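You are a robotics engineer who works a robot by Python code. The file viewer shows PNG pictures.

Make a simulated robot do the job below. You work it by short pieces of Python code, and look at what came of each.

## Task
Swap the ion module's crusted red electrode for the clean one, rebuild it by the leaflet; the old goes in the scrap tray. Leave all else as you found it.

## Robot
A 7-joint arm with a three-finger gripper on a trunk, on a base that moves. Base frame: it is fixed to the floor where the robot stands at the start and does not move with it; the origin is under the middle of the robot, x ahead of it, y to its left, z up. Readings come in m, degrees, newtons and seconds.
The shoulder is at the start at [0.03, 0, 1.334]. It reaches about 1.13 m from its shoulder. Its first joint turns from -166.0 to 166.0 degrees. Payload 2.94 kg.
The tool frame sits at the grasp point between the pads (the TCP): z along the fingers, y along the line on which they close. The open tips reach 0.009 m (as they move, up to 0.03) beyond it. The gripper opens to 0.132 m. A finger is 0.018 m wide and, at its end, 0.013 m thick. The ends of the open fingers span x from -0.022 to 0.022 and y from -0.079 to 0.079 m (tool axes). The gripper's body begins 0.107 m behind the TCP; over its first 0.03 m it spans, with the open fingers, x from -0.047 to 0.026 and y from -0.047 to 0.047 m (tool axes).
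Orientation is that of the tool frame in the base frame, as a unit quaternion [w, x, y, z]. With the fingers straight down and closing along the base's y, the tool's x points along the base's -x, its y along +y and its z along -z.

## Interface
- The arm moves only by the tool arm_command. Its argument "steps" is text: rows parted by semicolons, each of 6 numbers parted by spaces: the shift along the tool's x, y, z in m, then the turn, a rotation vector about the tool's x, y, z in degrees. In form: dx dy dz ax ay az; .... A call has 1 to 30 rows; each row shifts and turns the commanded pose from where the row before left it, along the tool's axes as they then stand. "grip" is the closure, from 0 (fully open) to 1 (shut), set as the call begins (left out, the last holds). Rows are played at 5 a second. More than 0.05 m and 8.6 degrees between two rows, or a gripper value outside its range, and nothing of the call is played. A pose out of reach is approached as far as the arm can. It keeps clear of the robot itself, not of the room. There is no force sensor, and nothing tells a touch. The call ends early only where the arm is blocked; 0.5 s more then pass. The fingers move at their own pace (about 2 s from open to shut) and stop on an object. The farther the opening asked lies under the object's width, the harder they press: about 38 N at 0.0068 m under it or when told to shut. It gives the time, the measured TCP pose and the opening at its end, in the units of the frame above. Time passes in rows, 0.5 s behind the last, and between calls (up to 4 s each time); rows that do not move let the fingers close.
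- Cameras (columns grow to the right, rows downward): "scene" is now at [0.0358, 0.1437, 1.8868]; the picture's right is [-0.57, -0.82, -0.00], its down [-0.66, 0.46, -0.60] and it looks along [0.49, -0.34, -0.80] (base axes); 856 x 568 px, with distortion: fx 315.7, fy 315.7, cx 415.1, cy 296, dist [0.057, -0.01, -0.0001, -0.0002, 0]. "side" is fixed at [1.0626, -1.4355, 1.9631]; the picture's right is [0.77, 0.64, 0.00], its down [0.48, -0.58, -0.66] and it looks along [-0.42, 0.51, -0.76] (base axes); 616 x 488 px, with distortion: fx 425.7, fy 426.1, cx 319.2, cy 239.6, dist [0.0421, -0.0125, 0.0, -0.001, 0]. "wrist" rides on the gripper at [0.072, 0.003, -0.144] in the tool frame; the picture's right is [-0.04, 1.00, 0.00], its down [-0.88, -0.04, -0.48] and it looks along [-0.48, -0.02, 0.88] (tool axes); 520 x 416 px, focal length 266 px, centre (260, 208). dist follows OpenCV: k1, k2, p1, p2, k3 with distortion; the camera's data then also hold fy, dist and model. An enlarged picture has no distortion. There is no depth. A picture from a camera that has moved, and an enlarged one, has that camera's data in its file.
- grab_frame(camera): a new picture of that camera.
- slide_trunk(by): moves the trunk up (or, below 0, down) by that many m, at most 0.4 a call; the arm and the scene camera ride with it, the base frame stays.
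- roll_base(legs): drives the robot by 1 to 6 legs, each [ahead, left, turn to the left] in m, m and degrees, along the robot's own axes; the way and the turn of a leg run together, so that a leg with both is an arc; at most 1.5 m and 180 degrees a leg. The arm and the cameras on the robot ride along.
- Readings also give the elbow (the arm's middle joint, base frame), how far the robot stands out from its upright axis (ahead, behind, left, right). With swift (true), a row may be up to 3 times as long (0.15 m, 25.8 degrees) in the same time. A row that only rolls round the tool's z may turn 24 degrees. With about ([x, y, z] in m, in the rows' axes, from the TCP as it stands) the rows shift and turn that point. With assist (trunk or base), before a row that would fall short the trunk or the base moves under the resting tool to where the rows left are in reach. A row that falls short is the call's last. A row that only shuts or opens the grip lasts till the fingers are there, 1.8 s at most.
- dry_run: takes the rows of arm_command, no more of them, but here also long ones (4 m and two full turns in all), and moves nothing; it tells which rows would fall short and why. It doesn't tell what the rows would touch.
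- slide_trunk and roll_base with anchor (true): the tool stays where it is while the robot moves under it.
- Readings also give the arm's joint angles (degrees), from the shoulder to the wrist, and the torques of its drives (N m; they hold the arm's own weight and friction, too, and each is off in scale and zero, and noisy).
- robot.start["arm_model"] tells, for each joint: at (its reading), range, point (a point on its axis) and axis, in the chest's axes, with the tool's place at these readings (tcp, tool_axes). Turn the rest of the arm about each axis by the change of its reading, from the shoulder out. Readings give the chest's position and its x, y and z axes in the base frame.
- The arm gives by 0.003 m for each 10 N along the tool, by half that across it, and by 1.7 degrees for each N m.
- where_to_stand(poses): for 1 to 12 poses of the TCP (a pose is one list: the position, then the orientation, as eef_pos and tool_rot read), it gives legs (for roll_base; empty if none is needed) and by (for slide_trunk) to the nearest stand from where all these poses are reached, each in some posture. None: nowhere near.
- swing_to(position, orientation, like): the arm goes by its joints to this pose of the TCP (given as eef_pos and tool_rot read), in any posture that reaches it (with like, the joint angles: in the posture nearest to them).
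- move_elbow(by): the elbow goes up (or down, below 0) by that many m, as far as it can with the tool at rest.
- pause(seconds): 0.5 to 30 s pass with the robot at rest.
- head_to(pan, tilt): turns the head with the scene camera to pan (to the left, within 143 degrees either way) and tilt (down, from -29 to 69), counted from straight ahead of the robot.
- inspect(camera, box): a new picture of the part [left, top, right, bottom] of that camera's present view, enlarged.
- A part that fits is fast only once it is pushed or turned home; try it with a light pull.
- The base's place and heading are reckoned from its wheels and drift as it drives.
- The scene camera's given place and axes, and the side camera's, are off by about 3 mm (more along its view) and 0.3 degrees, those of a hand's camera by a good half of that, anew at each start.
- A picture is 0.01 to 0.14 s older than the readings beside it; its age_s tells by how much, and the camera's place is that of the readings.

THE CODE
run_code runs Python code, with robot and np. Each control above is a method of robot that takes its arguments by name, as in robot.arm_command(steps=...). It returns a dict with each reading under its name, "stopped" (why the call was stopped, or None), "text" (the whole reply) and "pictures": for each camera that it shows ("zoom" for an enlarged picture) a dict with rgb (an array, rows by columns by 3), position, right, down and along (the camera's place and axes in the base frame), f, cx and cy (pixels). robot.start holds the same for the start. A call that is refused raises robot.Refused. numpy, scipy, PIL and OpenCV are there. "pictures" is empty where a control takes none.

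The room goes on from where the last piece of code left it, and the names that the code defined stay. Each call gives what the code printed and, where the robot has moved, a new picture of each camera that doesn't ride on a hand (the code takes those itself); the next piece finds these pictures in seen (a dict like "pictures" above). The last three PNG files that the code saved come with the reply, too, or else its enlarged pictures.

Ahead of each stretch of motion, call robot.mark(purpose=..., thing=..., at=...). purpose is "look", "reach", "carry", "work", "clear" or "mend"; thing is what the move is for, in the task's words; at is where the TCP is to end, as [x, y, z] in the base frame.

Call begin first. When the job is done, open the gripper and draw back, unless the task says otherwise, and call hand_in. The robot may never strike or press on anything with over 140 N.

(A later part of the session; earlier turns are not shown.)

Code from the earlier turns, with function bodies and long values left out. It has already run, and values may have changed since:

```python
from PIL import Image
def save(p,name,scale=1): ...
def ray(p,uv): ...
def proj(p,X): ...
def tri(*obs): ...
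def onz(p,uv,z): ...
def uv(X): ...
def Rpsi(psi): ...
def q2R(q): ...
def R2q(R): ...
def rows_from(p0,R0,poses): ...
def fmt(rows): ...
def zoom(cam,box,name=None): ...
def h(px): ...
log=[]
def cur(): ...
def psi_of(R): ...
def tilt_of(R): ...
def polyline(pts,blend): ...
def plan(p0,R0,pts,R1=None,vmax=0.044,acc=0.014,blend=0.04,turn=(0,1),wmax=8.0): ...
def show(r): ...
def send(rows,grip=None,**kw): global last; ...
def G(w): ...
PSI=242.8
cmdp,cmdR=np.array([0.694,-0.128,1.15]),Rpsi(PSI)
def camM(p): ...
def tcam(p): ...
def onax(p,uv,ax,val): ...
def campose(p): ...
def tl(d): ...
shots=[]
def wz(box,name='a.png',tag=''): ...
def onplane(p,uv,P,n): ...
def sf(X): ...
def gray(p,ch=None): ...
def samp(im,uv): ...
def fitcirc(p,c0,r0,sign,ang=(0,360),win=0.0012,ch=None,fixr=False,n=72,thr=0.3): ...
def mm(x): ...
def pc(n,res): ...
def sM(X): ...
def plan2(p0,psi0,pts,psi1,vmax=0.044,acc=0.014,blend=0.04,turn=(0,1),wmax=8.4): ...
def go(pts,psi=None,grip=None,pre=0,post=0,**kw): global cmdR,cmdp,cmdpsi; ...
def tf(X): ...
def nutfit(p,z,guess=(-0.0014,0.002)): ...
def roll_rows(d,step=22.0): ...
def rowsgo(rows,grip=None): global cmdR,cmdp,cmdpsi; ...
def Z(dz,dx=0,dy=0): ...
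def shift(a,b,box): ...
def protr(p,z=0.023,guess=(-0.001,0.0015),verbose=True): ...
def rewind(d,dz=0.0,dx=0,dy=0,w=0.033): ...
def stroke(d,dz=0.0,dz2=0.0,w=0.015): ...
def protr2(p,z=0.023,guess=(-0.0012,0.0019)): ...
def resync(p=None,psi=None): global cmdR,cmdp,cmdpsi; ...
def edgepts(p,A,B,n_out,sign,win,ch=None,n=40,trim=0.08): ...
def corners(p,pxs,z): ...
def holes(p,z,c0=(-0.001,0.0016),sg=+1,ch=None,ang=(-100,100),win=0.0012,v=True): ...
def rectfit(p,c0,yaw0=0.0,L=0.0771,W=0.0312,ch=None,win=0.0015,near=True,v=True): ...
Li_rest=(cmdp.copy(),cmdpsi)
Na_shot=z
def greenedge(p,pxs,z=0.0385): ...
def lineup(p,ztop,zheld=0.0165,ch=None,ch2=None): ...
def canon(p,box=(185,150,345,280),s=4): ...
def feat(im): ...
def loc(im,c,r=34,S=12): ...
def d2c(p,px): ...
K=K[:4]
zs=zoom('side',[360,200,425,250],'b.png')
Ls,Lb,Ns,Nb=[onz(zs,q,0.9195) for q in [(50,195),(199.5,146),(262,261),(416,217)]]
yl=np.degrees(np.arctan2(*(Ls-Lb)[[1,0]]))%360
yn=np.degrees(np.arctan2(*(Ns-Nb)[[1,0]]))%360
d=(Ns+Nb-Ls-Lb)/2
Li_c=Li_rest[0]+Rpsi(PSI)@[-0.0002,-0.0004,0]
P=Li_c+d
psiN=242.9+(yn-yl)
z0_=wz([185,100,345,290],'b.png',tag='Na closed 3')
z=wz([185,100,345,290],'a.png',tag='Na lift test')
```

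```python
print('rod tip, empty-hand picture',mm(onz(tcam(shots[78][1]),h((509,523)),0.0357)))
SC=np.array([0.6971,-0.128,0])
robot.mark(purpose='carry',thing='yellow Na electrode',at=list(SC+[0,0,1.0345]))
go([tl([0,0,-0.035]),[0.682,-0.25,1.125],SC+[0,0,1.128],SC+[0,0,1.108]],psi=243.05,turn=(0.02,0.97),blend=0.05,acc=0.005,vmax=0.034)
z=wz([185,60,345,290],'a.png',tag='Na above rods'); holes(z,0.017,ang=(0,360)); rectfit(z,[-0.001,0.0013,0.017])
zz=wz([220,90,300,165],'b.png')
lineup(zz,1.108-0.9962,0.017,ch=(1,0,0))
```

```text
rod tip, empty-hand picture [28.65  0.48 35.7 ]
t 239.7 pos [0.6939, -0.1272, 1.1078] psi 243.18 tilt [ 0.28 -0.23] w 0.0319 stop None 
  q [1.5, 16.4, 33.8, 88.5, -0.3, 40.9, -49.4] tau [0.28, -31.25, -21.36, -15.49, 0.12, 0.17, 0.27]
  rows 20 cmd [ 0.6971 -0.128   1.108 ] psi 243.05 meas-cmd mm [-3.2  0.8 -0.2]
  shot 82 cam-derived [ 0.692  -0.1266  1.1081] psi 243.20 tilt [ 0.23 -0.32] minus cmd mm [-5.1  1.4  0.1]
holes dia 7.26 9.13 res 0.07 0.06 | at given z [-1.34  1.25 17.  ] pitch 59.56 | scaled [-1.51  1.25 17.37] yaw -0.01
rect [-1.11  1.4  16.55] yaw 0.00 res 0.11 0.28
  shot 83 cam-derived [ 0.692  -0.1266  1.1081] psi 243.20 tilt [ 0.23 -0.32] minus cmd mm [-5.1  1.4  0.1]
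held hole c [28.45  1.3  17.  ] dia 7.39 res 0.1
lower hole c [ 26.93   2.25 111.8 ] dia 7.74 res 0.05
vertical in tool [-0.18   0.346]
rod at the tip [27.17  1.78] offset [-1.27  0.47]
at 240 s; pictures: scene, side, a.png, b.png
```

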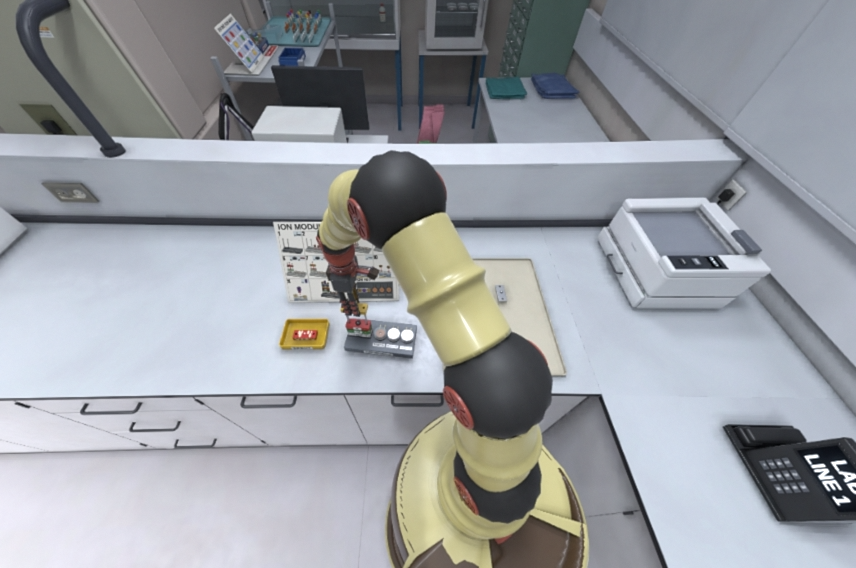

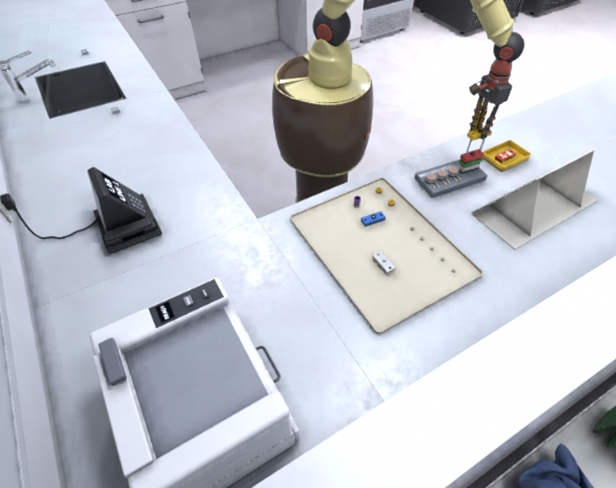

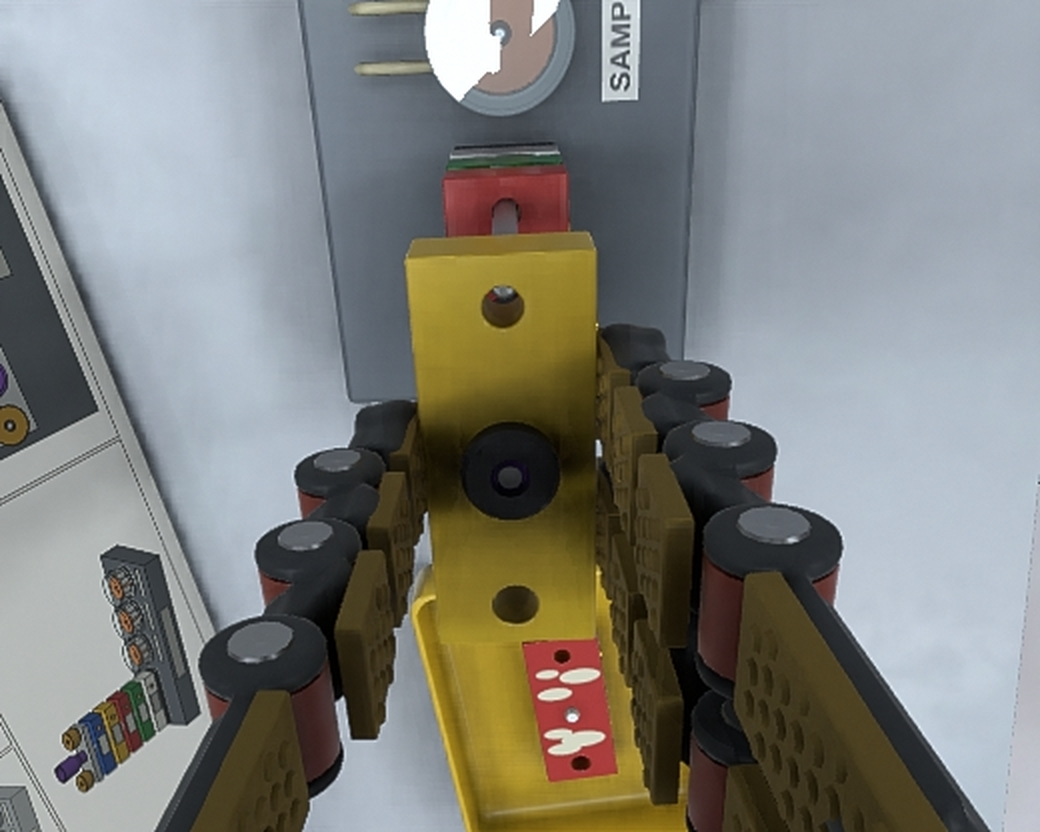

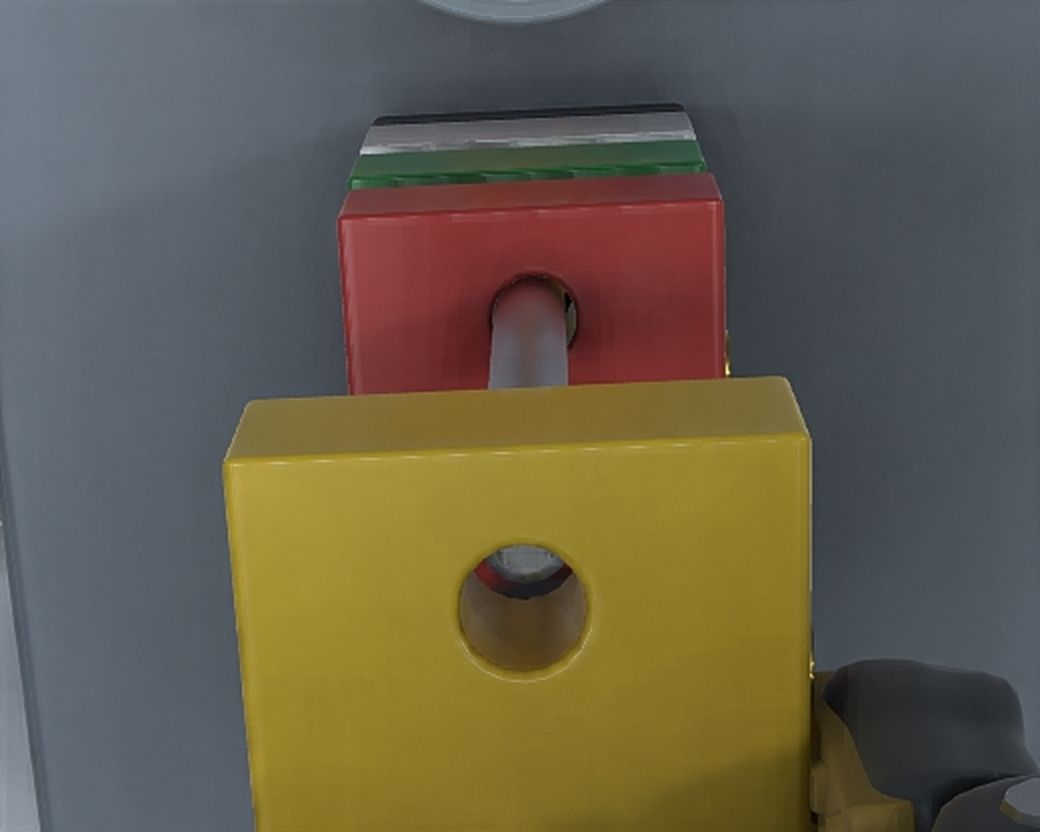

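```python
def thread(dx,dy,dyaw=0.0,depth=0.033):
    w=np.array([2,2,3,4,5,5,5,4,3.])*depth/33
    rows=[np.array([dx,dy,w[0],0,0,dyaw])]+[Z(x) for x in w[1:]]
    r=rowsgo(rows)
    return r['stopped'] is None and r['eef_pos'][2]-cmdp[2]<0.0035 and r['width']>0.03
ok=thread(-0.001,0.0001,-0.1)
z=wz([185,100,345,290],'b.png',tag='Na threaded'); c_,y_=rectfit(z,[-0.001,0.0013,0.017])
if ok and abs(c_[2]-0.0168)<0.002:
    go([tl([0,0,cmdp[2]-1.0335])],acc=0.003,vmax=0.013)
    z=wz([185,100,345,290],'a.png',tag='Na seated'); rectfit(z,[-0.001,0.0013,0.0165]); holes(z,0.0165)
    im=np.concatenate([Na_shot['rgb'][:130,130:390],z['rgb'][:130,130:390]],1); Image.fromarray(im).resize((1560,390),Image.LANCZOS).save('c.png')
```

```text
t 241.7 pos [0.6943, -0.1263, 1.0763] psi 243.18 tilt [ 0.18 -0.29] w 0.0319 stop None 
  q [1.4, 19.1, 35.2, 87.5, -0.4, 37.9, -49.2] tau [-1.11, -32.07, -21.69, -15.23, 0.23, -0.24, 0.15]
  rows 9 cmd [ 0.6975 -0.1271  1.075 ] psi 243.15 meas-cmd mm [-3.2  0.8  1.3] dpsi 0.03
  shot 84 cam-derived [ 0.6941 -0.1248  1.0745] psi 243.16 tilt [ 0.1 -0.3] minus cmd mm [-3.3  2.3 -0.5]
rect [-0.8   1.38 14.76] yaw -0.06 res 0.11 0.24
at 242 s; pictures: scene, side, b.png
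```

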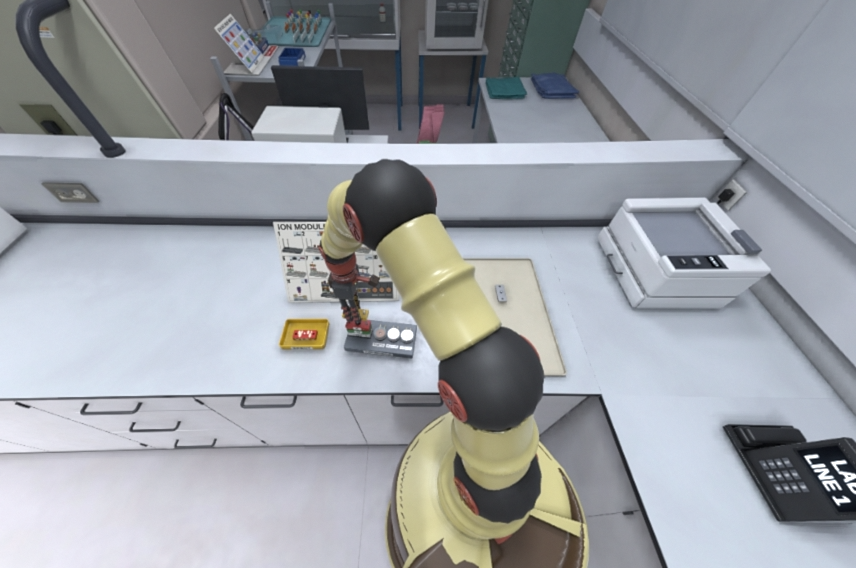

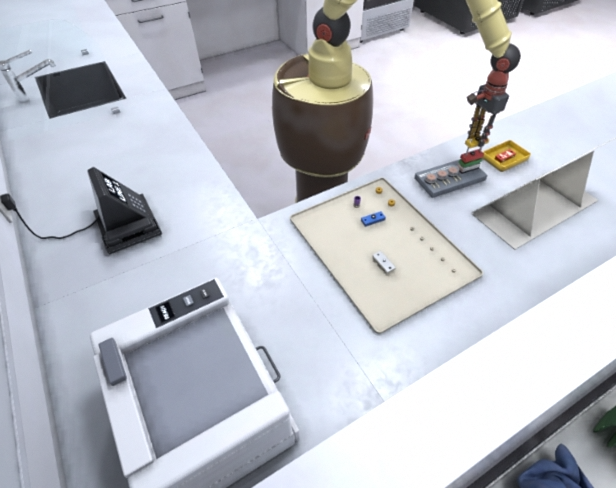

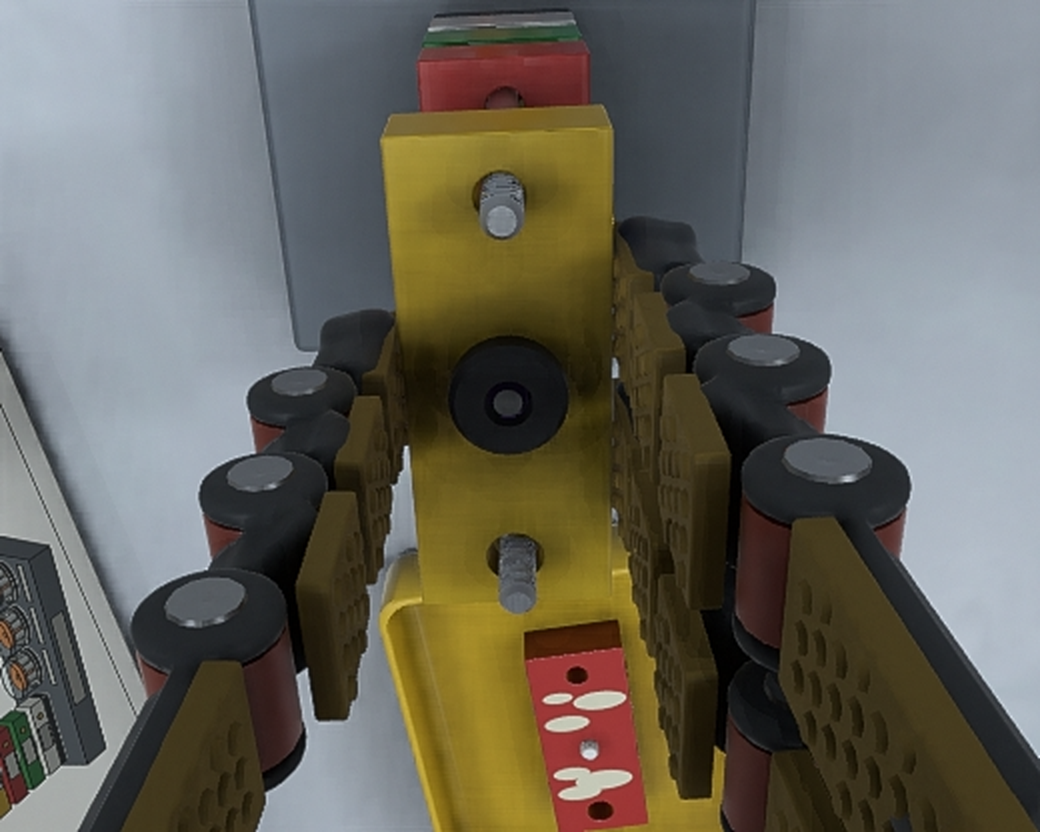

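```python
go([tl([0,0.0004,cmdp[2]-1.0337])],acc=0.003,vmax=0.013)
z=wz([185,100,345,290],'a.png',tag='Na seated'); rectfit(z,[-0.001,0.0013,0.0165]); holes(z,0.0165)
im=np.concatenate([Na_shot['rgb'][:200,130:390],z['rgb'][:200,130:390]],1); Image.fromarray(im).resize((1560,600),Image.LANCZOS).save('c.png')
```

```text
t 243.3 pos [0.6945, -0.1279, 1.0353] psi 243.18 tilt [ 0.22 -0.14] w 0.0319 stop None 
  q [1.4, 22.4, 36.7, 86.2, -0.4, 34.4, -49.3] tau [0.96, -32.28, -21.93, -16.25, 0.01, -0.61, 0.22]
  rows 7 cmd [ 0.6971 -0.1269  1.0337] psi 243.15 meas-cmd mm [-2.6 -1.   1.6]
  shot 85 cam-derived [ 0.6937 -0.1255  1.0362] psi 243.18 tilt [ 0.13 -0.27] minus cmd mm [-3.4  1.4  2.5]
rect [-0.67  1.42 13.94] yaw -0.01 res 0.06 0.21
holes dia 7.69 9.57 res 0.04 0.07 | at given z [-1.27  1.44 16.5 ] pitch 59.35 | scaled [-1.7   1.43 17.44] yaw -0.03
at 243 s; pictures: scene, side, a.png, c.png
```

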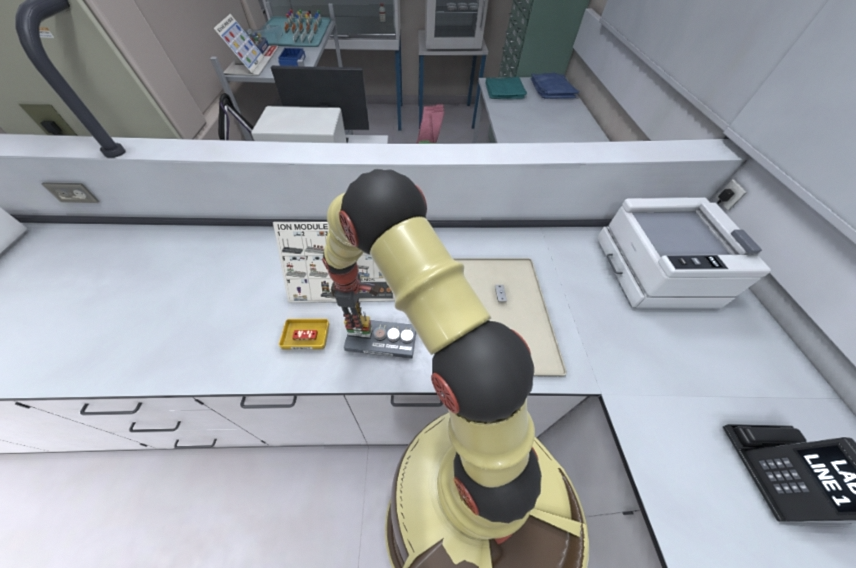

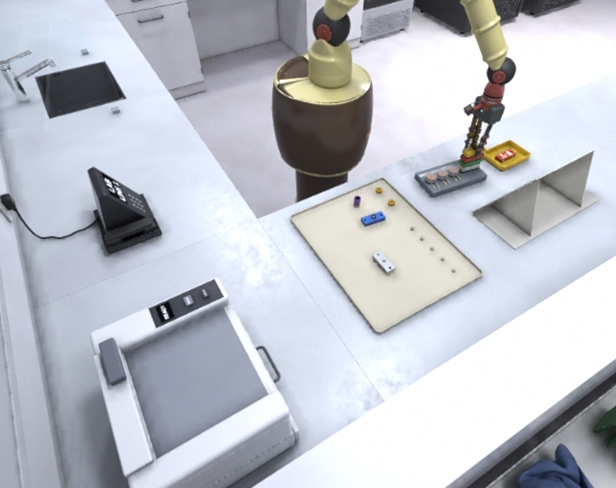

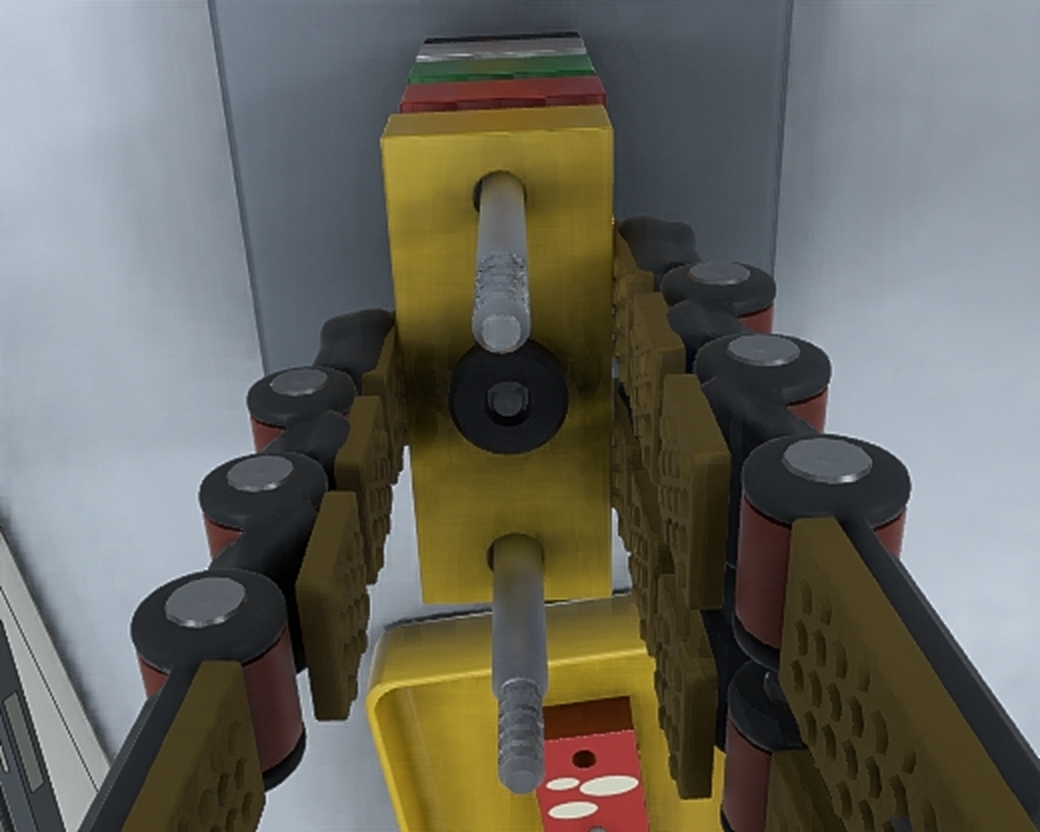

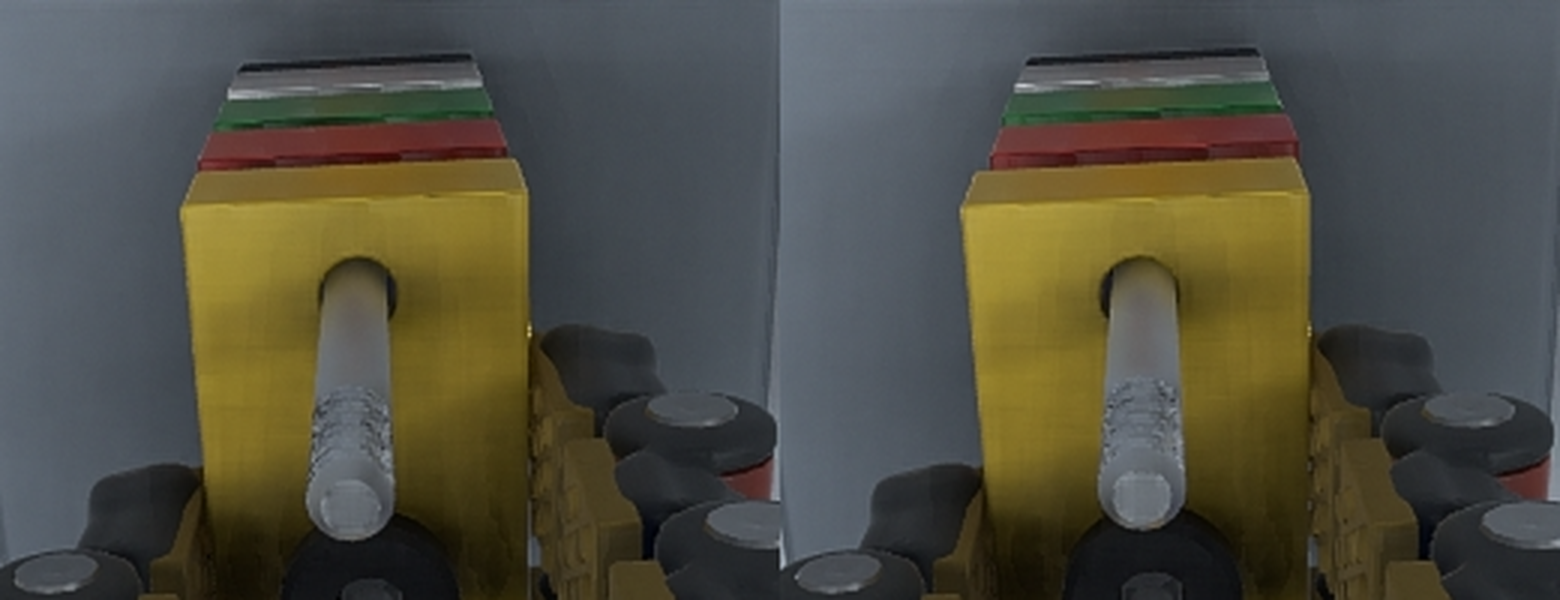

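```python
robot.mark(purpose='clear',thing='yellow Na electrode',at=[cmdp[0],cmdp[1],1.12])
send([Z(0)],grip=G(0.046))
z=wz([185,100,345,290],'b.png',tag='Na seated released'); holes(z,0.0155)
P=Li_rest[0]+Rpsi(PSI)@[-0.0003,0.0003,-0.001]
robot.mark(purpose='reach',thing='blue Li electrode',at=list(P))
go([[cmdp[0],cmdp[1],1.135],[0.672,-0.215,1.13],P+[0,0,0.09],P],psi=242.9,turn=(0.15,0.95),blend=0.04,acc=0.009)
z=wz([185,100,345,290],'a.png',tag='at Li rest'); rectfit(z,[-0.001,0.0013,0.0165],win=0.002); holes(z,0.0165,ang=(0,360),win=0.002)
zc=zoom('scene',[335,300,385,345],'c.png')
```

```text
t 244.6 pos [0.6928, -0.125, 1.0352] psi 243.18 tilt [ 0.18 -0.29] w 0.0456 stop None 
  q [1.3, 22.5, 36.7, 86.1, -0.4, 34.3, -49.2] tau [0.28, -32.26, -21.17, -13.03, 0.11, 0.03, 0.15]
  shot 86 cam-derived [ 0.6941 -0.1242  1.0343] psi 243.22 tilt [ 0.11 -0.27] minus cmd mm [-3.   2.6  0.6]
holes dia 7.77 9.65 res 0.05 0.07 | at given z [-0.01  1.27 15.5 ] pitch 59.27 | scaled [-0.53  1.26 16.66] yaw 0.04
t 249.5 pos [0.5628, -0.5452, 0.9359] psi 243.18 tilt [0. 0.] w 0.0456 stop None 
  q [48.7, 25.3, 44.3, 89.4, -0.2, 20.6, -96.7] tau [0.23, -31.6, -19.11, -8.82, 0.05, 0.03, 0.06]
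  rows 19 cmd [ 0.5635 -0.5466  0.9345] psi 242.90 meas-cmd mm [-0.7  1.4  1.4]
  shot 87 cam-derived [ 0.5613 -0.5419  0.9363] psi 243.21 tilt [-0.01 -0.24] minus cmd mm [-2.2  4.7  1.8]
rect [-0.67  0.86 17.3 ] yaw 0.14 res 0.1 0.37
holes dia 7.47 9.13 res 0.07 0.07 | at given z [-0.32  1.12 16.5 ] pitch 59.3 | scaled [-0.81  1.11 17.59] yaw 0.15
at 249 s; pictures: scene, side, b.png, a.png, c.png
```

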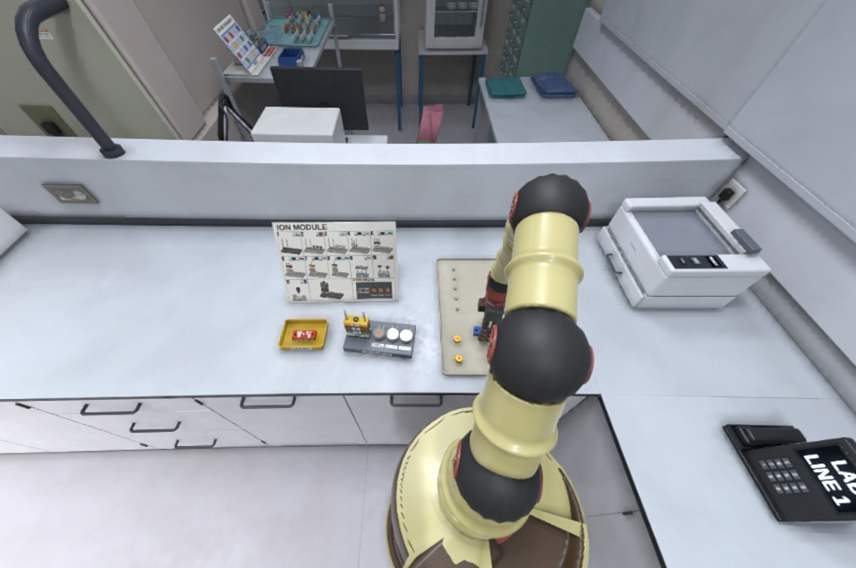

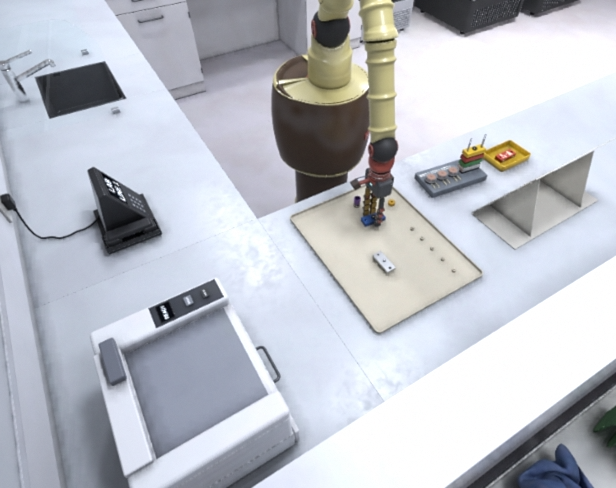

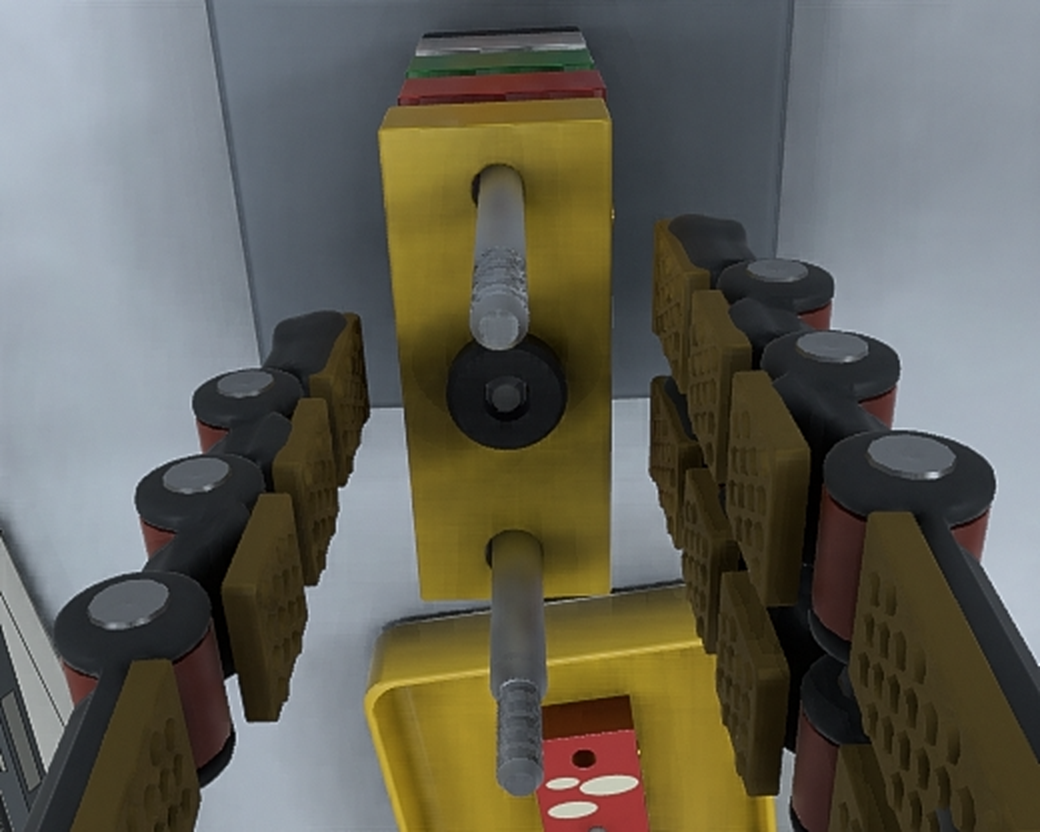

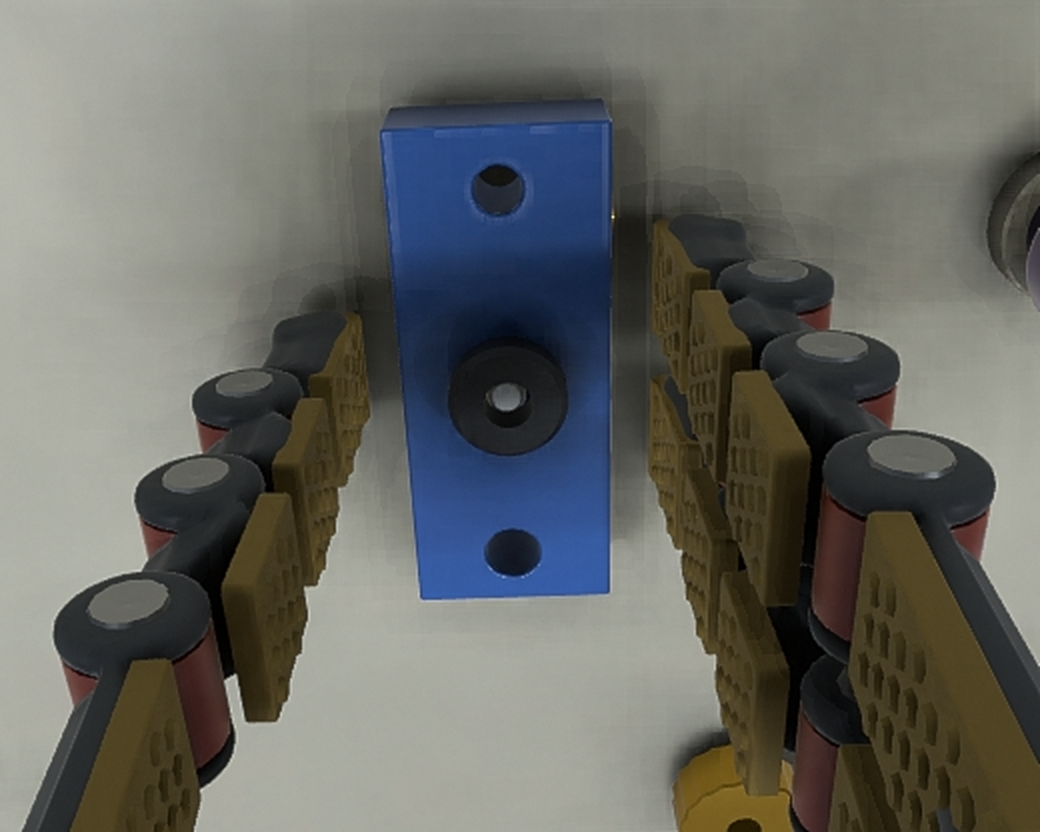

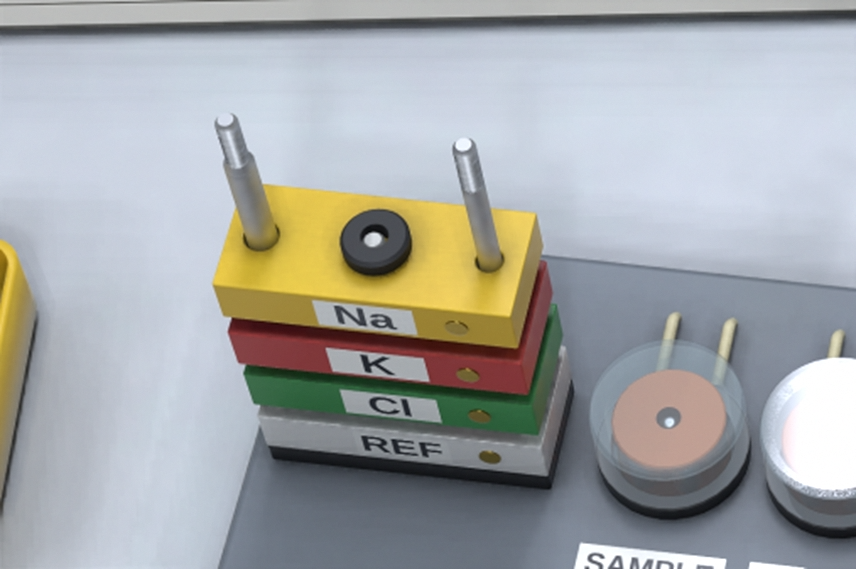

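```python
rowsgo([Z(0.0008,0.0006,-0.0002),Z(0),Z(0),Z(0),Z(0),Z(0)],grip=1.0)
z=wz([185,100,345,290],None,tag='Li closed 2'); holes(z,0.0165,ang=(0,360)); rectfit(z,[-0.001,0.0013,0.0165])
SC=np.array([0.6970,-0.1274,0])
robot.mark(purpose='carry',thing='blue Li electrode',at=list(SC+[0,0,1.056]))
go([tl([0,0,-0.055]),[0.66,-0.245,1.125],SC+[0,0,1.128],SC+[0,0,1.108]],psi=243.1,turn=(0.05,0.97),blend=0.05,acc=0.005,vmax=0.034)
z=wz([185,60,345,290],'a.png',tag='Li above rods'); holes(z,0.017,ang=(0,360)); rectfit(z,[-0.001,0.0013,0.017])
zz=wz([220,90,300,165],'b.png')
lineup(zz,1.108-1.0183,0.0165,ch=(1,1,0))
```

```text
t 250.7 pos [0.5616, -0.5454, 0.935] psi 242.93 tilt [-0.14 -0.22] w 0.0317 stop None 
  q [48.9, 25.5, 44.2, 89.3, -0.3, 20.8, -96.4] tau [-0.32, -31.35, -20.59, -9.84, 0.01, 0.15, 0.36]
  rows 6 cmd [ 0.5634 -0.5472  0.9337] psi 242.90 meas-cmd mm [-1.8  1.8  1.3] dpsi 0.03
  shot 88 cam-derived [ 0.56   -0.5444  0.935 ] psi 242.87 tilt [-0.28 -0.18] minus cmd mm [-3.4  2.8  1.3]
holes dia 7.44 9.29 res 0.06 0.07 | at given z [-1.55  1.29 16.5 ] pitch 59.55 | scaled [-1.73  1.29 16.89] yaw -0.11
rect [-1.7   1.3  16.78] yaw -0.20 res 0.15 0.33
t 256.2 pos [0.6935, -0.126, 1.1099] psi 242.93 tilt [-0.14 -0.22] w 0.0002 stop None 
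  q [1.4, 16.6, 33.5, 88.3, -0.1, 41.5, -49.2] tau [-0.13, -31.33, -21.15, -15.39, 0.14, -0.04, 0.19]
  rows 22 cmd [ 0.697  -0.1274  1.108 ] psi 243.10 meas-cmd mm [-3.5  1.4  1.9]
  shot 89 cam-derived [ 0.6919 -0.1243  1.109 ] psi 242.83 tilt [-0.19 -0.29] minus cmd mm [-5.1  3.1  1. ]
holes dia 6.05 9.49 res 0.15 0.17 | at given z [-1.05  2.04 17.  ] pitch 61.06 | scaled [ 0.58  2.06 13.41] yaw -1.41
rect [ 0.12  0.9  15.39] yaw -1.23 res 0.29 0.48
  shot 90 cam-derived [ 0.6919 -0.1243  1.109 ] psi 242.83 tilt [-0.19 -0.29] minus cmd mm [-5.1  3.1  1. ]
held hole c [29.48  0.55 16.5 ] dia 6.79 res 0.19
lower hole c [28.92  0.12 89.7 ] dia 7.62 res 0.06
vertical in tool [-0.3481 -0.0398]
rod at the tip [29.26  0.16] offset [-0.22 -0.4 ]
at 256 s; pictures: scene, side, a.png, b.png
```

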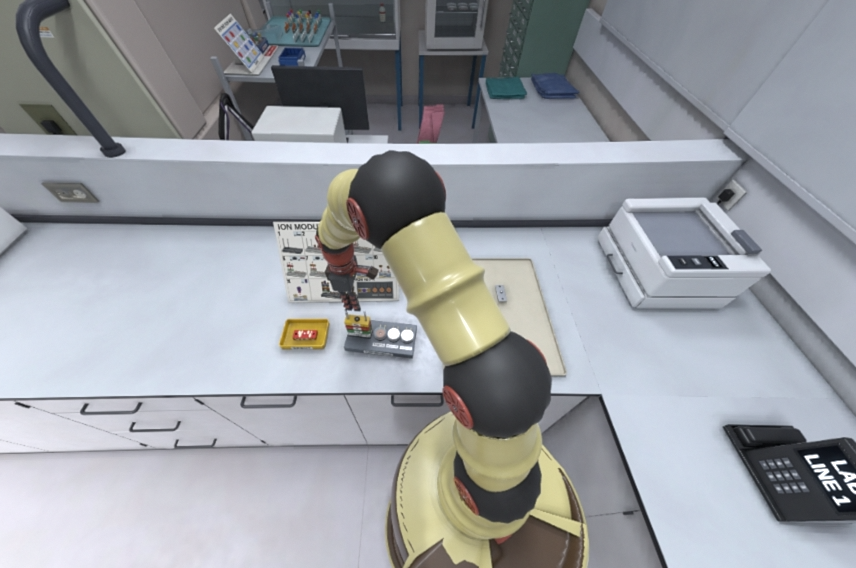

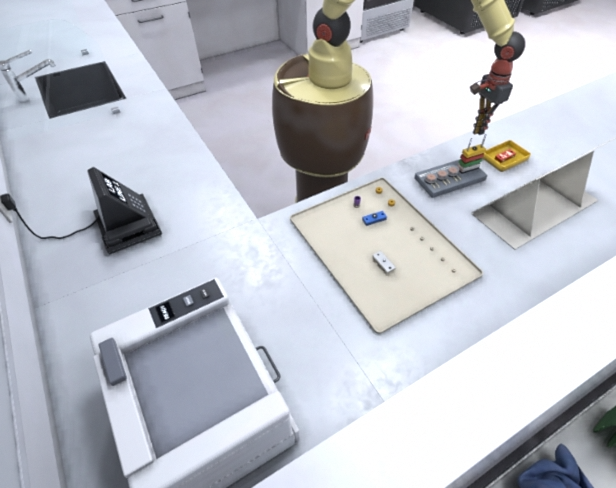

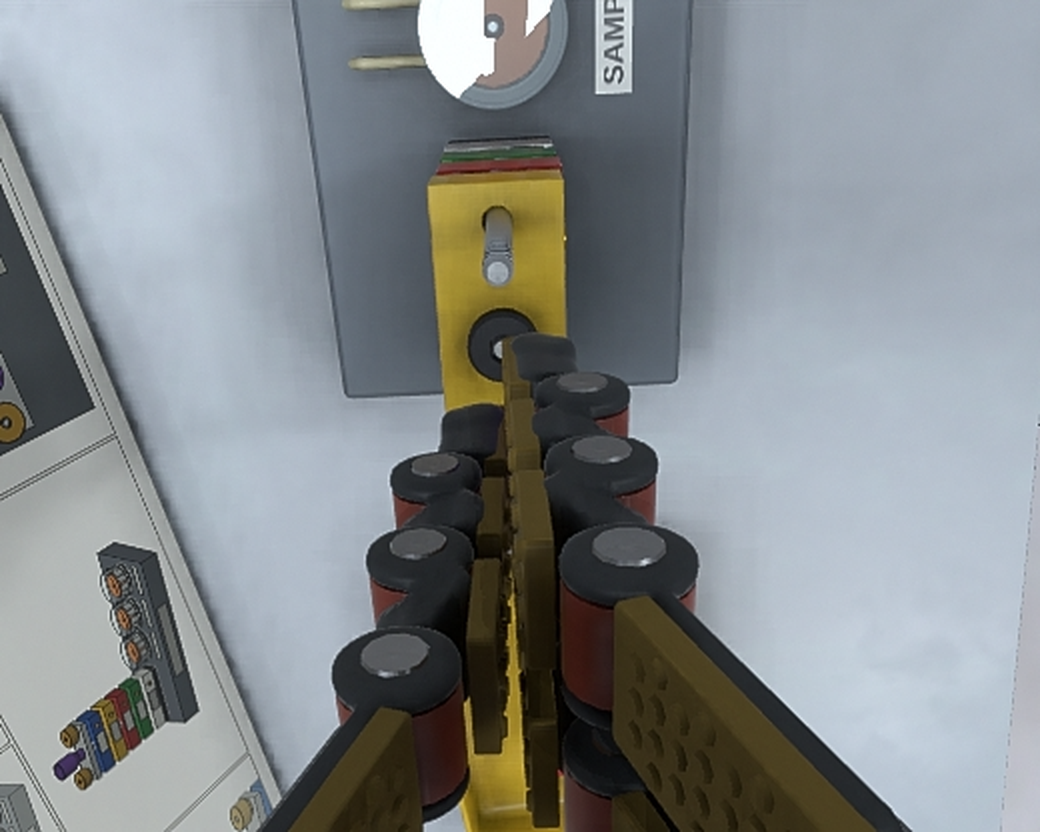

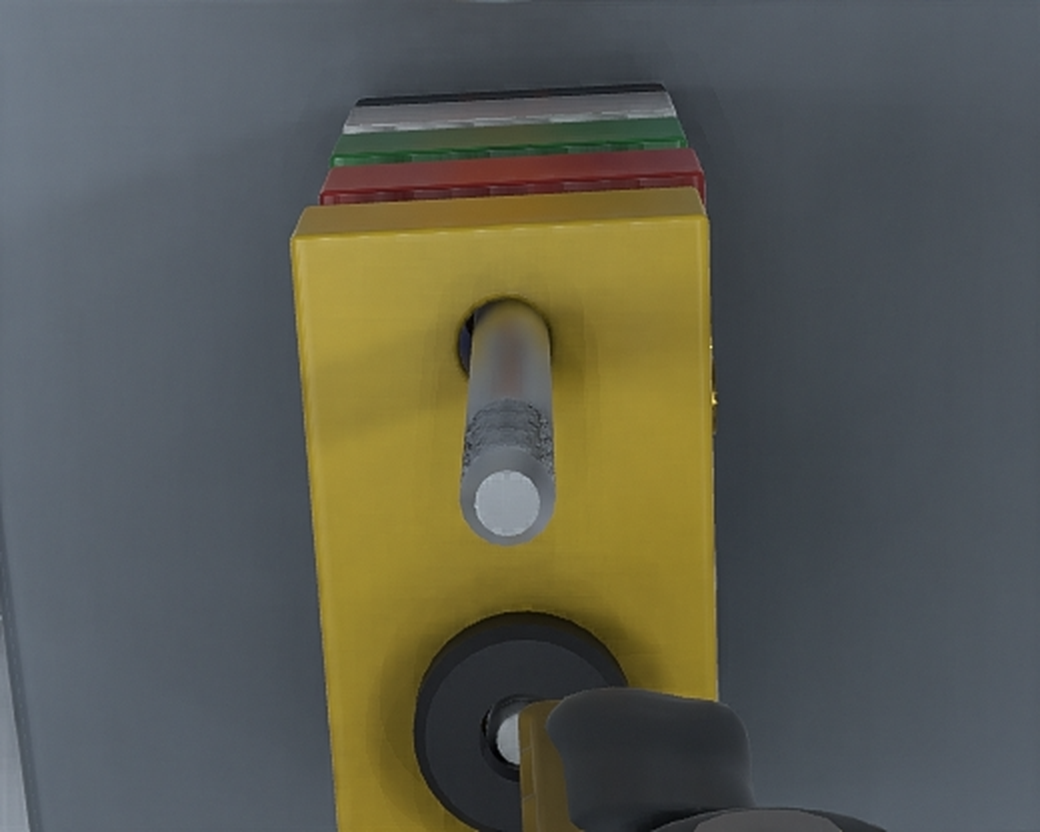

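```python
zs_old=zs
zs=zoom('side',[360,200,425,250],'b.png')
save(shots[88][1],'a.png',2)
im=canon(shots[88][1]); print(np.round([loc(im,k)[0] for k in K],1))
print('rod tip, empty-hand picture',mm(onz(tcam(shots[90][1]),h((507,503)),0.0362)))
```

```text
[-0.5 -0.5  0.4  0.4]
rod tip, empty-hand picture [29.74  0.4  36.2 ]
at 256 s; pictures: b.png, a.png
```

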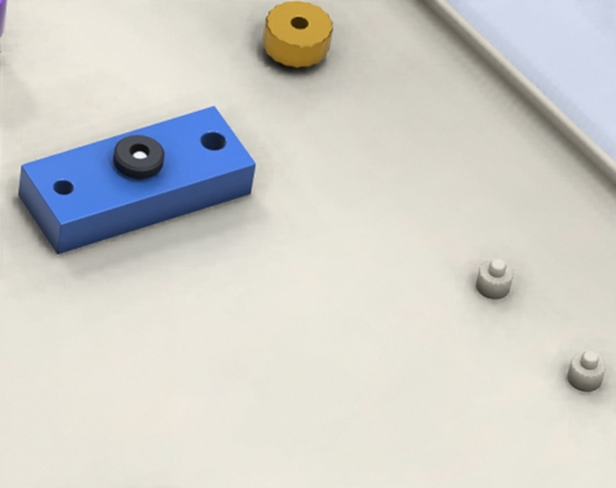

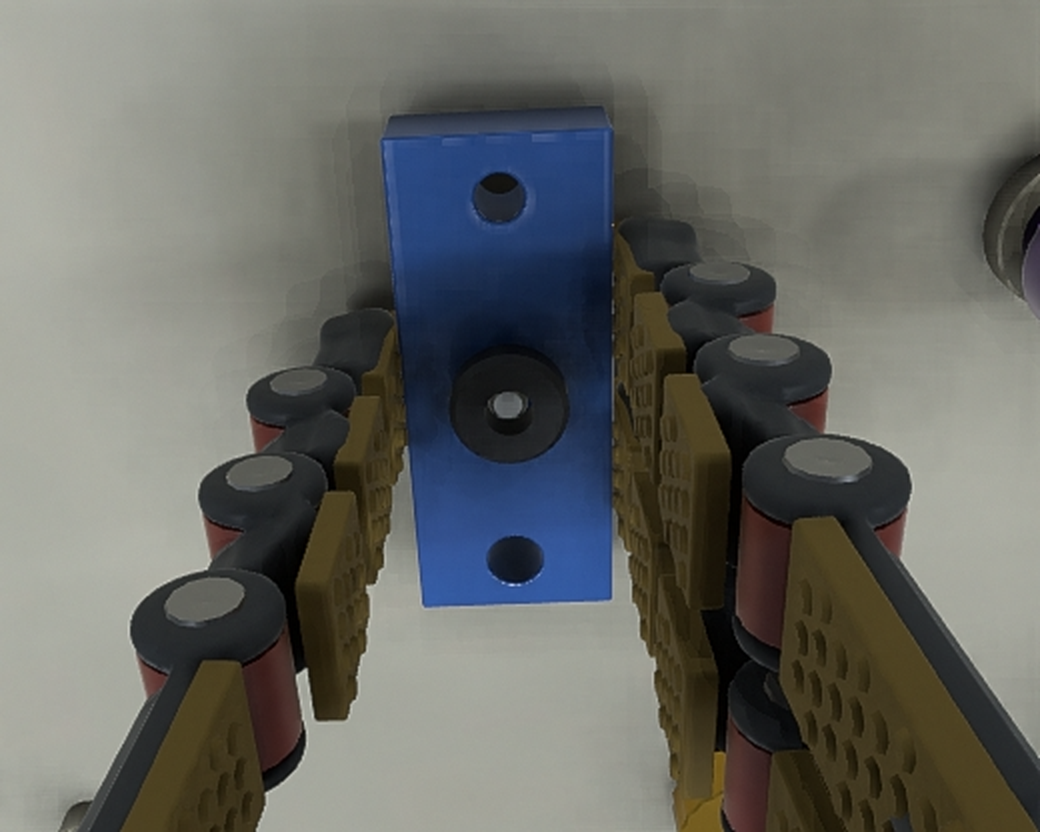

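```python
Ms_,Mb_=[onz(zs,q,0.9195) for q in [(63,187),(213,141)]]
d=(Ms_+Mb_-Ls-Lb)/2; ym=np.degrees(np.arctan2(*(Ms_-Mb_)[[1,0]]))%360; print(mm(d),ym-yl)
P=np.array([0.5635,-0.5468,0.9342])+d; psiN=242.9+(ym-yl)
robot.mark(purpose='mend',thing='blue Li electrode',at=list(P))
go([[0.683,-0.17,1.125],P+[0,0,0.09],P],psi=psiN,grip=G(0.046),turn=(0.0,0.95),blend=0.05,acc=0.009)
z=wz([185,100,345,290],'a.png',tag='at Li again'); c_,y_=rectfit(z,[-0.001,0.0013,0.0165],win=0.0025); c2,y2=holes(z,0.0165,ang=(0,360),win=0.0025)
```

```text
[1.81 5.67 0.  ] -1.3109425325415884
t 260.6 pos [0.5628, -0.54, 0.9379] psi 241.49 tilt [ 0.14 -0.45] w 0.046 stop None 
  q [48.1, 25.0, 44.4, 89.9, -0.5, 20.2, -94.1] tau [-0.24, -31.53, -18.52, -8.55, -0.02, 0.1, 0.31]
  rows 16 cmd [ 0.5653 -0.5411  0.9342] psi 241.59 meas-cmd mm [-2.5  1.1  3.7]
  shot 91 cam-derived [ 0.5631 -0.5373  0.937 ] psi 241.42 tilt [ 0.03 -0.39] minus cmd mm [-2.2  3.8  2.8]
rect [-1.63  0.89 18.36] yaw -0.54 res 0.11 0.36
holes dia 7.41 9.19 res 0.07 0.06 | at given z [-0.77  1.17 16.5 ] pitch 58.99 | scaled [-1.65  1.14 18.43] yaw -0.47
at 261 s; pictures: scene, side, a.png
```

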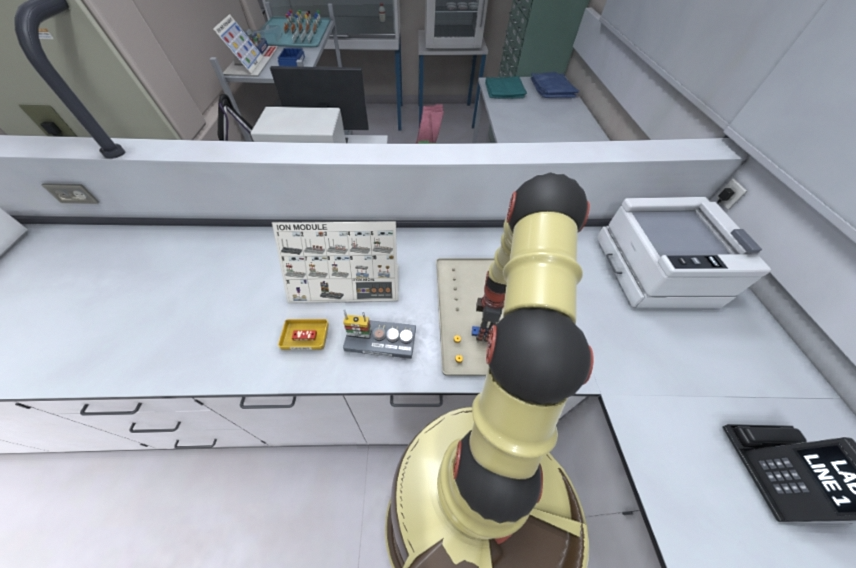

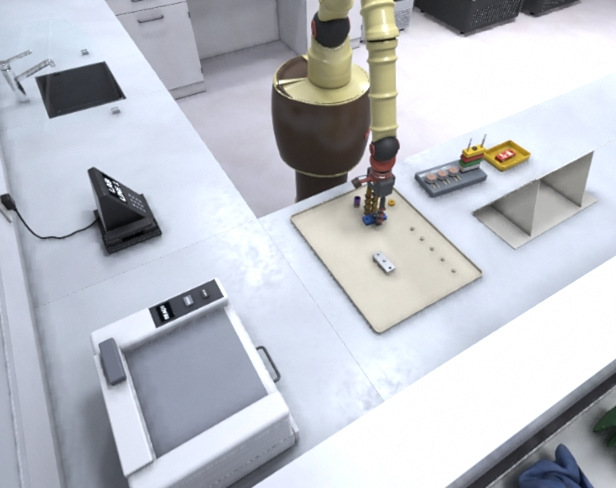

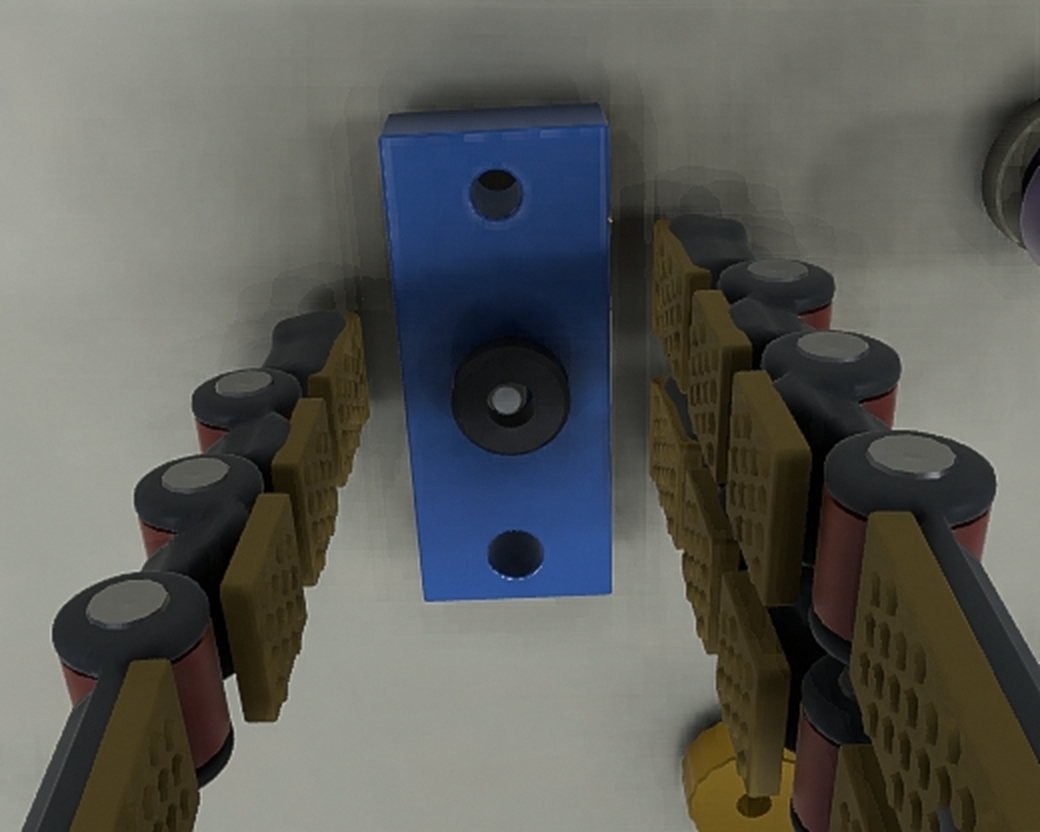

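```python
rowsgo([np.array([-0.0003,-0.0002,0.0015,0,0,-0.3]),Z(0),Z(0),Z(0),Z(0),Z(0)],grip=1.0)
z0_=wz([185,100,345,290],'b.png',tag='Li closed 3'); holes(z0_,0.0165,ang=(0,360)); rectfit(z0_,[-0.001,0.0013,0.0165])
go([tl([0,0,-0.015])],acc=0.001,vmax=0.003)
z=wz([185,100,345,290],'a.png',tag='Li lift test'); holes(z,0.0165,ang=(0,360)); rectfit(z,[-0.001,0.0013,0.0165])
im=canon(z); print(np.round([loc(im,k)[0] for k in K],1))
```

```text
t 262.1 pos [0.5633, -0.5405, 0.9361] psi 241.85 tilt [-0.2  -0.12] w 0.032 stop None 
  q [48.2, 25.4, 44.3, 89.5, -0.5, 20.4, -94.6] tau [-0.24, -31.24, -19.41, -9.88, 0.04, 0.25, 0.24]
  rows 6 cmd [ 0.5656 -0.541   0.9327] psi 241.89 meas-cmd mm [-2.3  0.5  3.4] dpsi -0.04
  shot 92 cam-derived [ 0.5632 -0.539   0.9364] psi 242.01 tilt [-0.15 -0.27] minus cmd mm [-2.5  2.   3.7]
holes dia 7.47 9.24 res 0.06 0.07 | at given z [-1.65  1.23 16.5 ] pitch 59.82 | scaled [-1.5   1.24 16.17] yaw 0.01
rect [-1.41  1.22 16.02] yaw -0.21 res 0.1 0.32
t 263.8 pos [0.5624, -0.5398, 0.9498] psi 242.01 tilt [-0.14 -0.22] w 0.032 stop None 
  q [48.2, 23.7, 43.9, 90.6, -0.5, 21.4, -94.7] tau [0.44, -30.42, -18.97, -9.5, 0.16, 0.16, 0.21]
  rows 7 cmd [ 0.5656 -0.541   0.9477] psi 241.89 meas-cmd mm [-3.2  1.2  2.1]
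  shot 93 cam-derived [ 0.5629 -0.5394  0.9474] psi 241.94 tilt [-0.09 -0.34] minus cmd mm [-2.8  1.5 -0.3]
holes dia 7.57 9.23 res 0.08 0.07 | at given z [-1.65  1.25 16.5 ] pitch 59.82 | scaled [-1.49  1.25 16.17] yaw 0.05
rect [-0.65  1.3  14.86] yaw 0.13 res 0.11 0.24
[-0.1 -0.1  0.1  0.1]
at 264 s; pictures: scene, side, b.png, a.png
```

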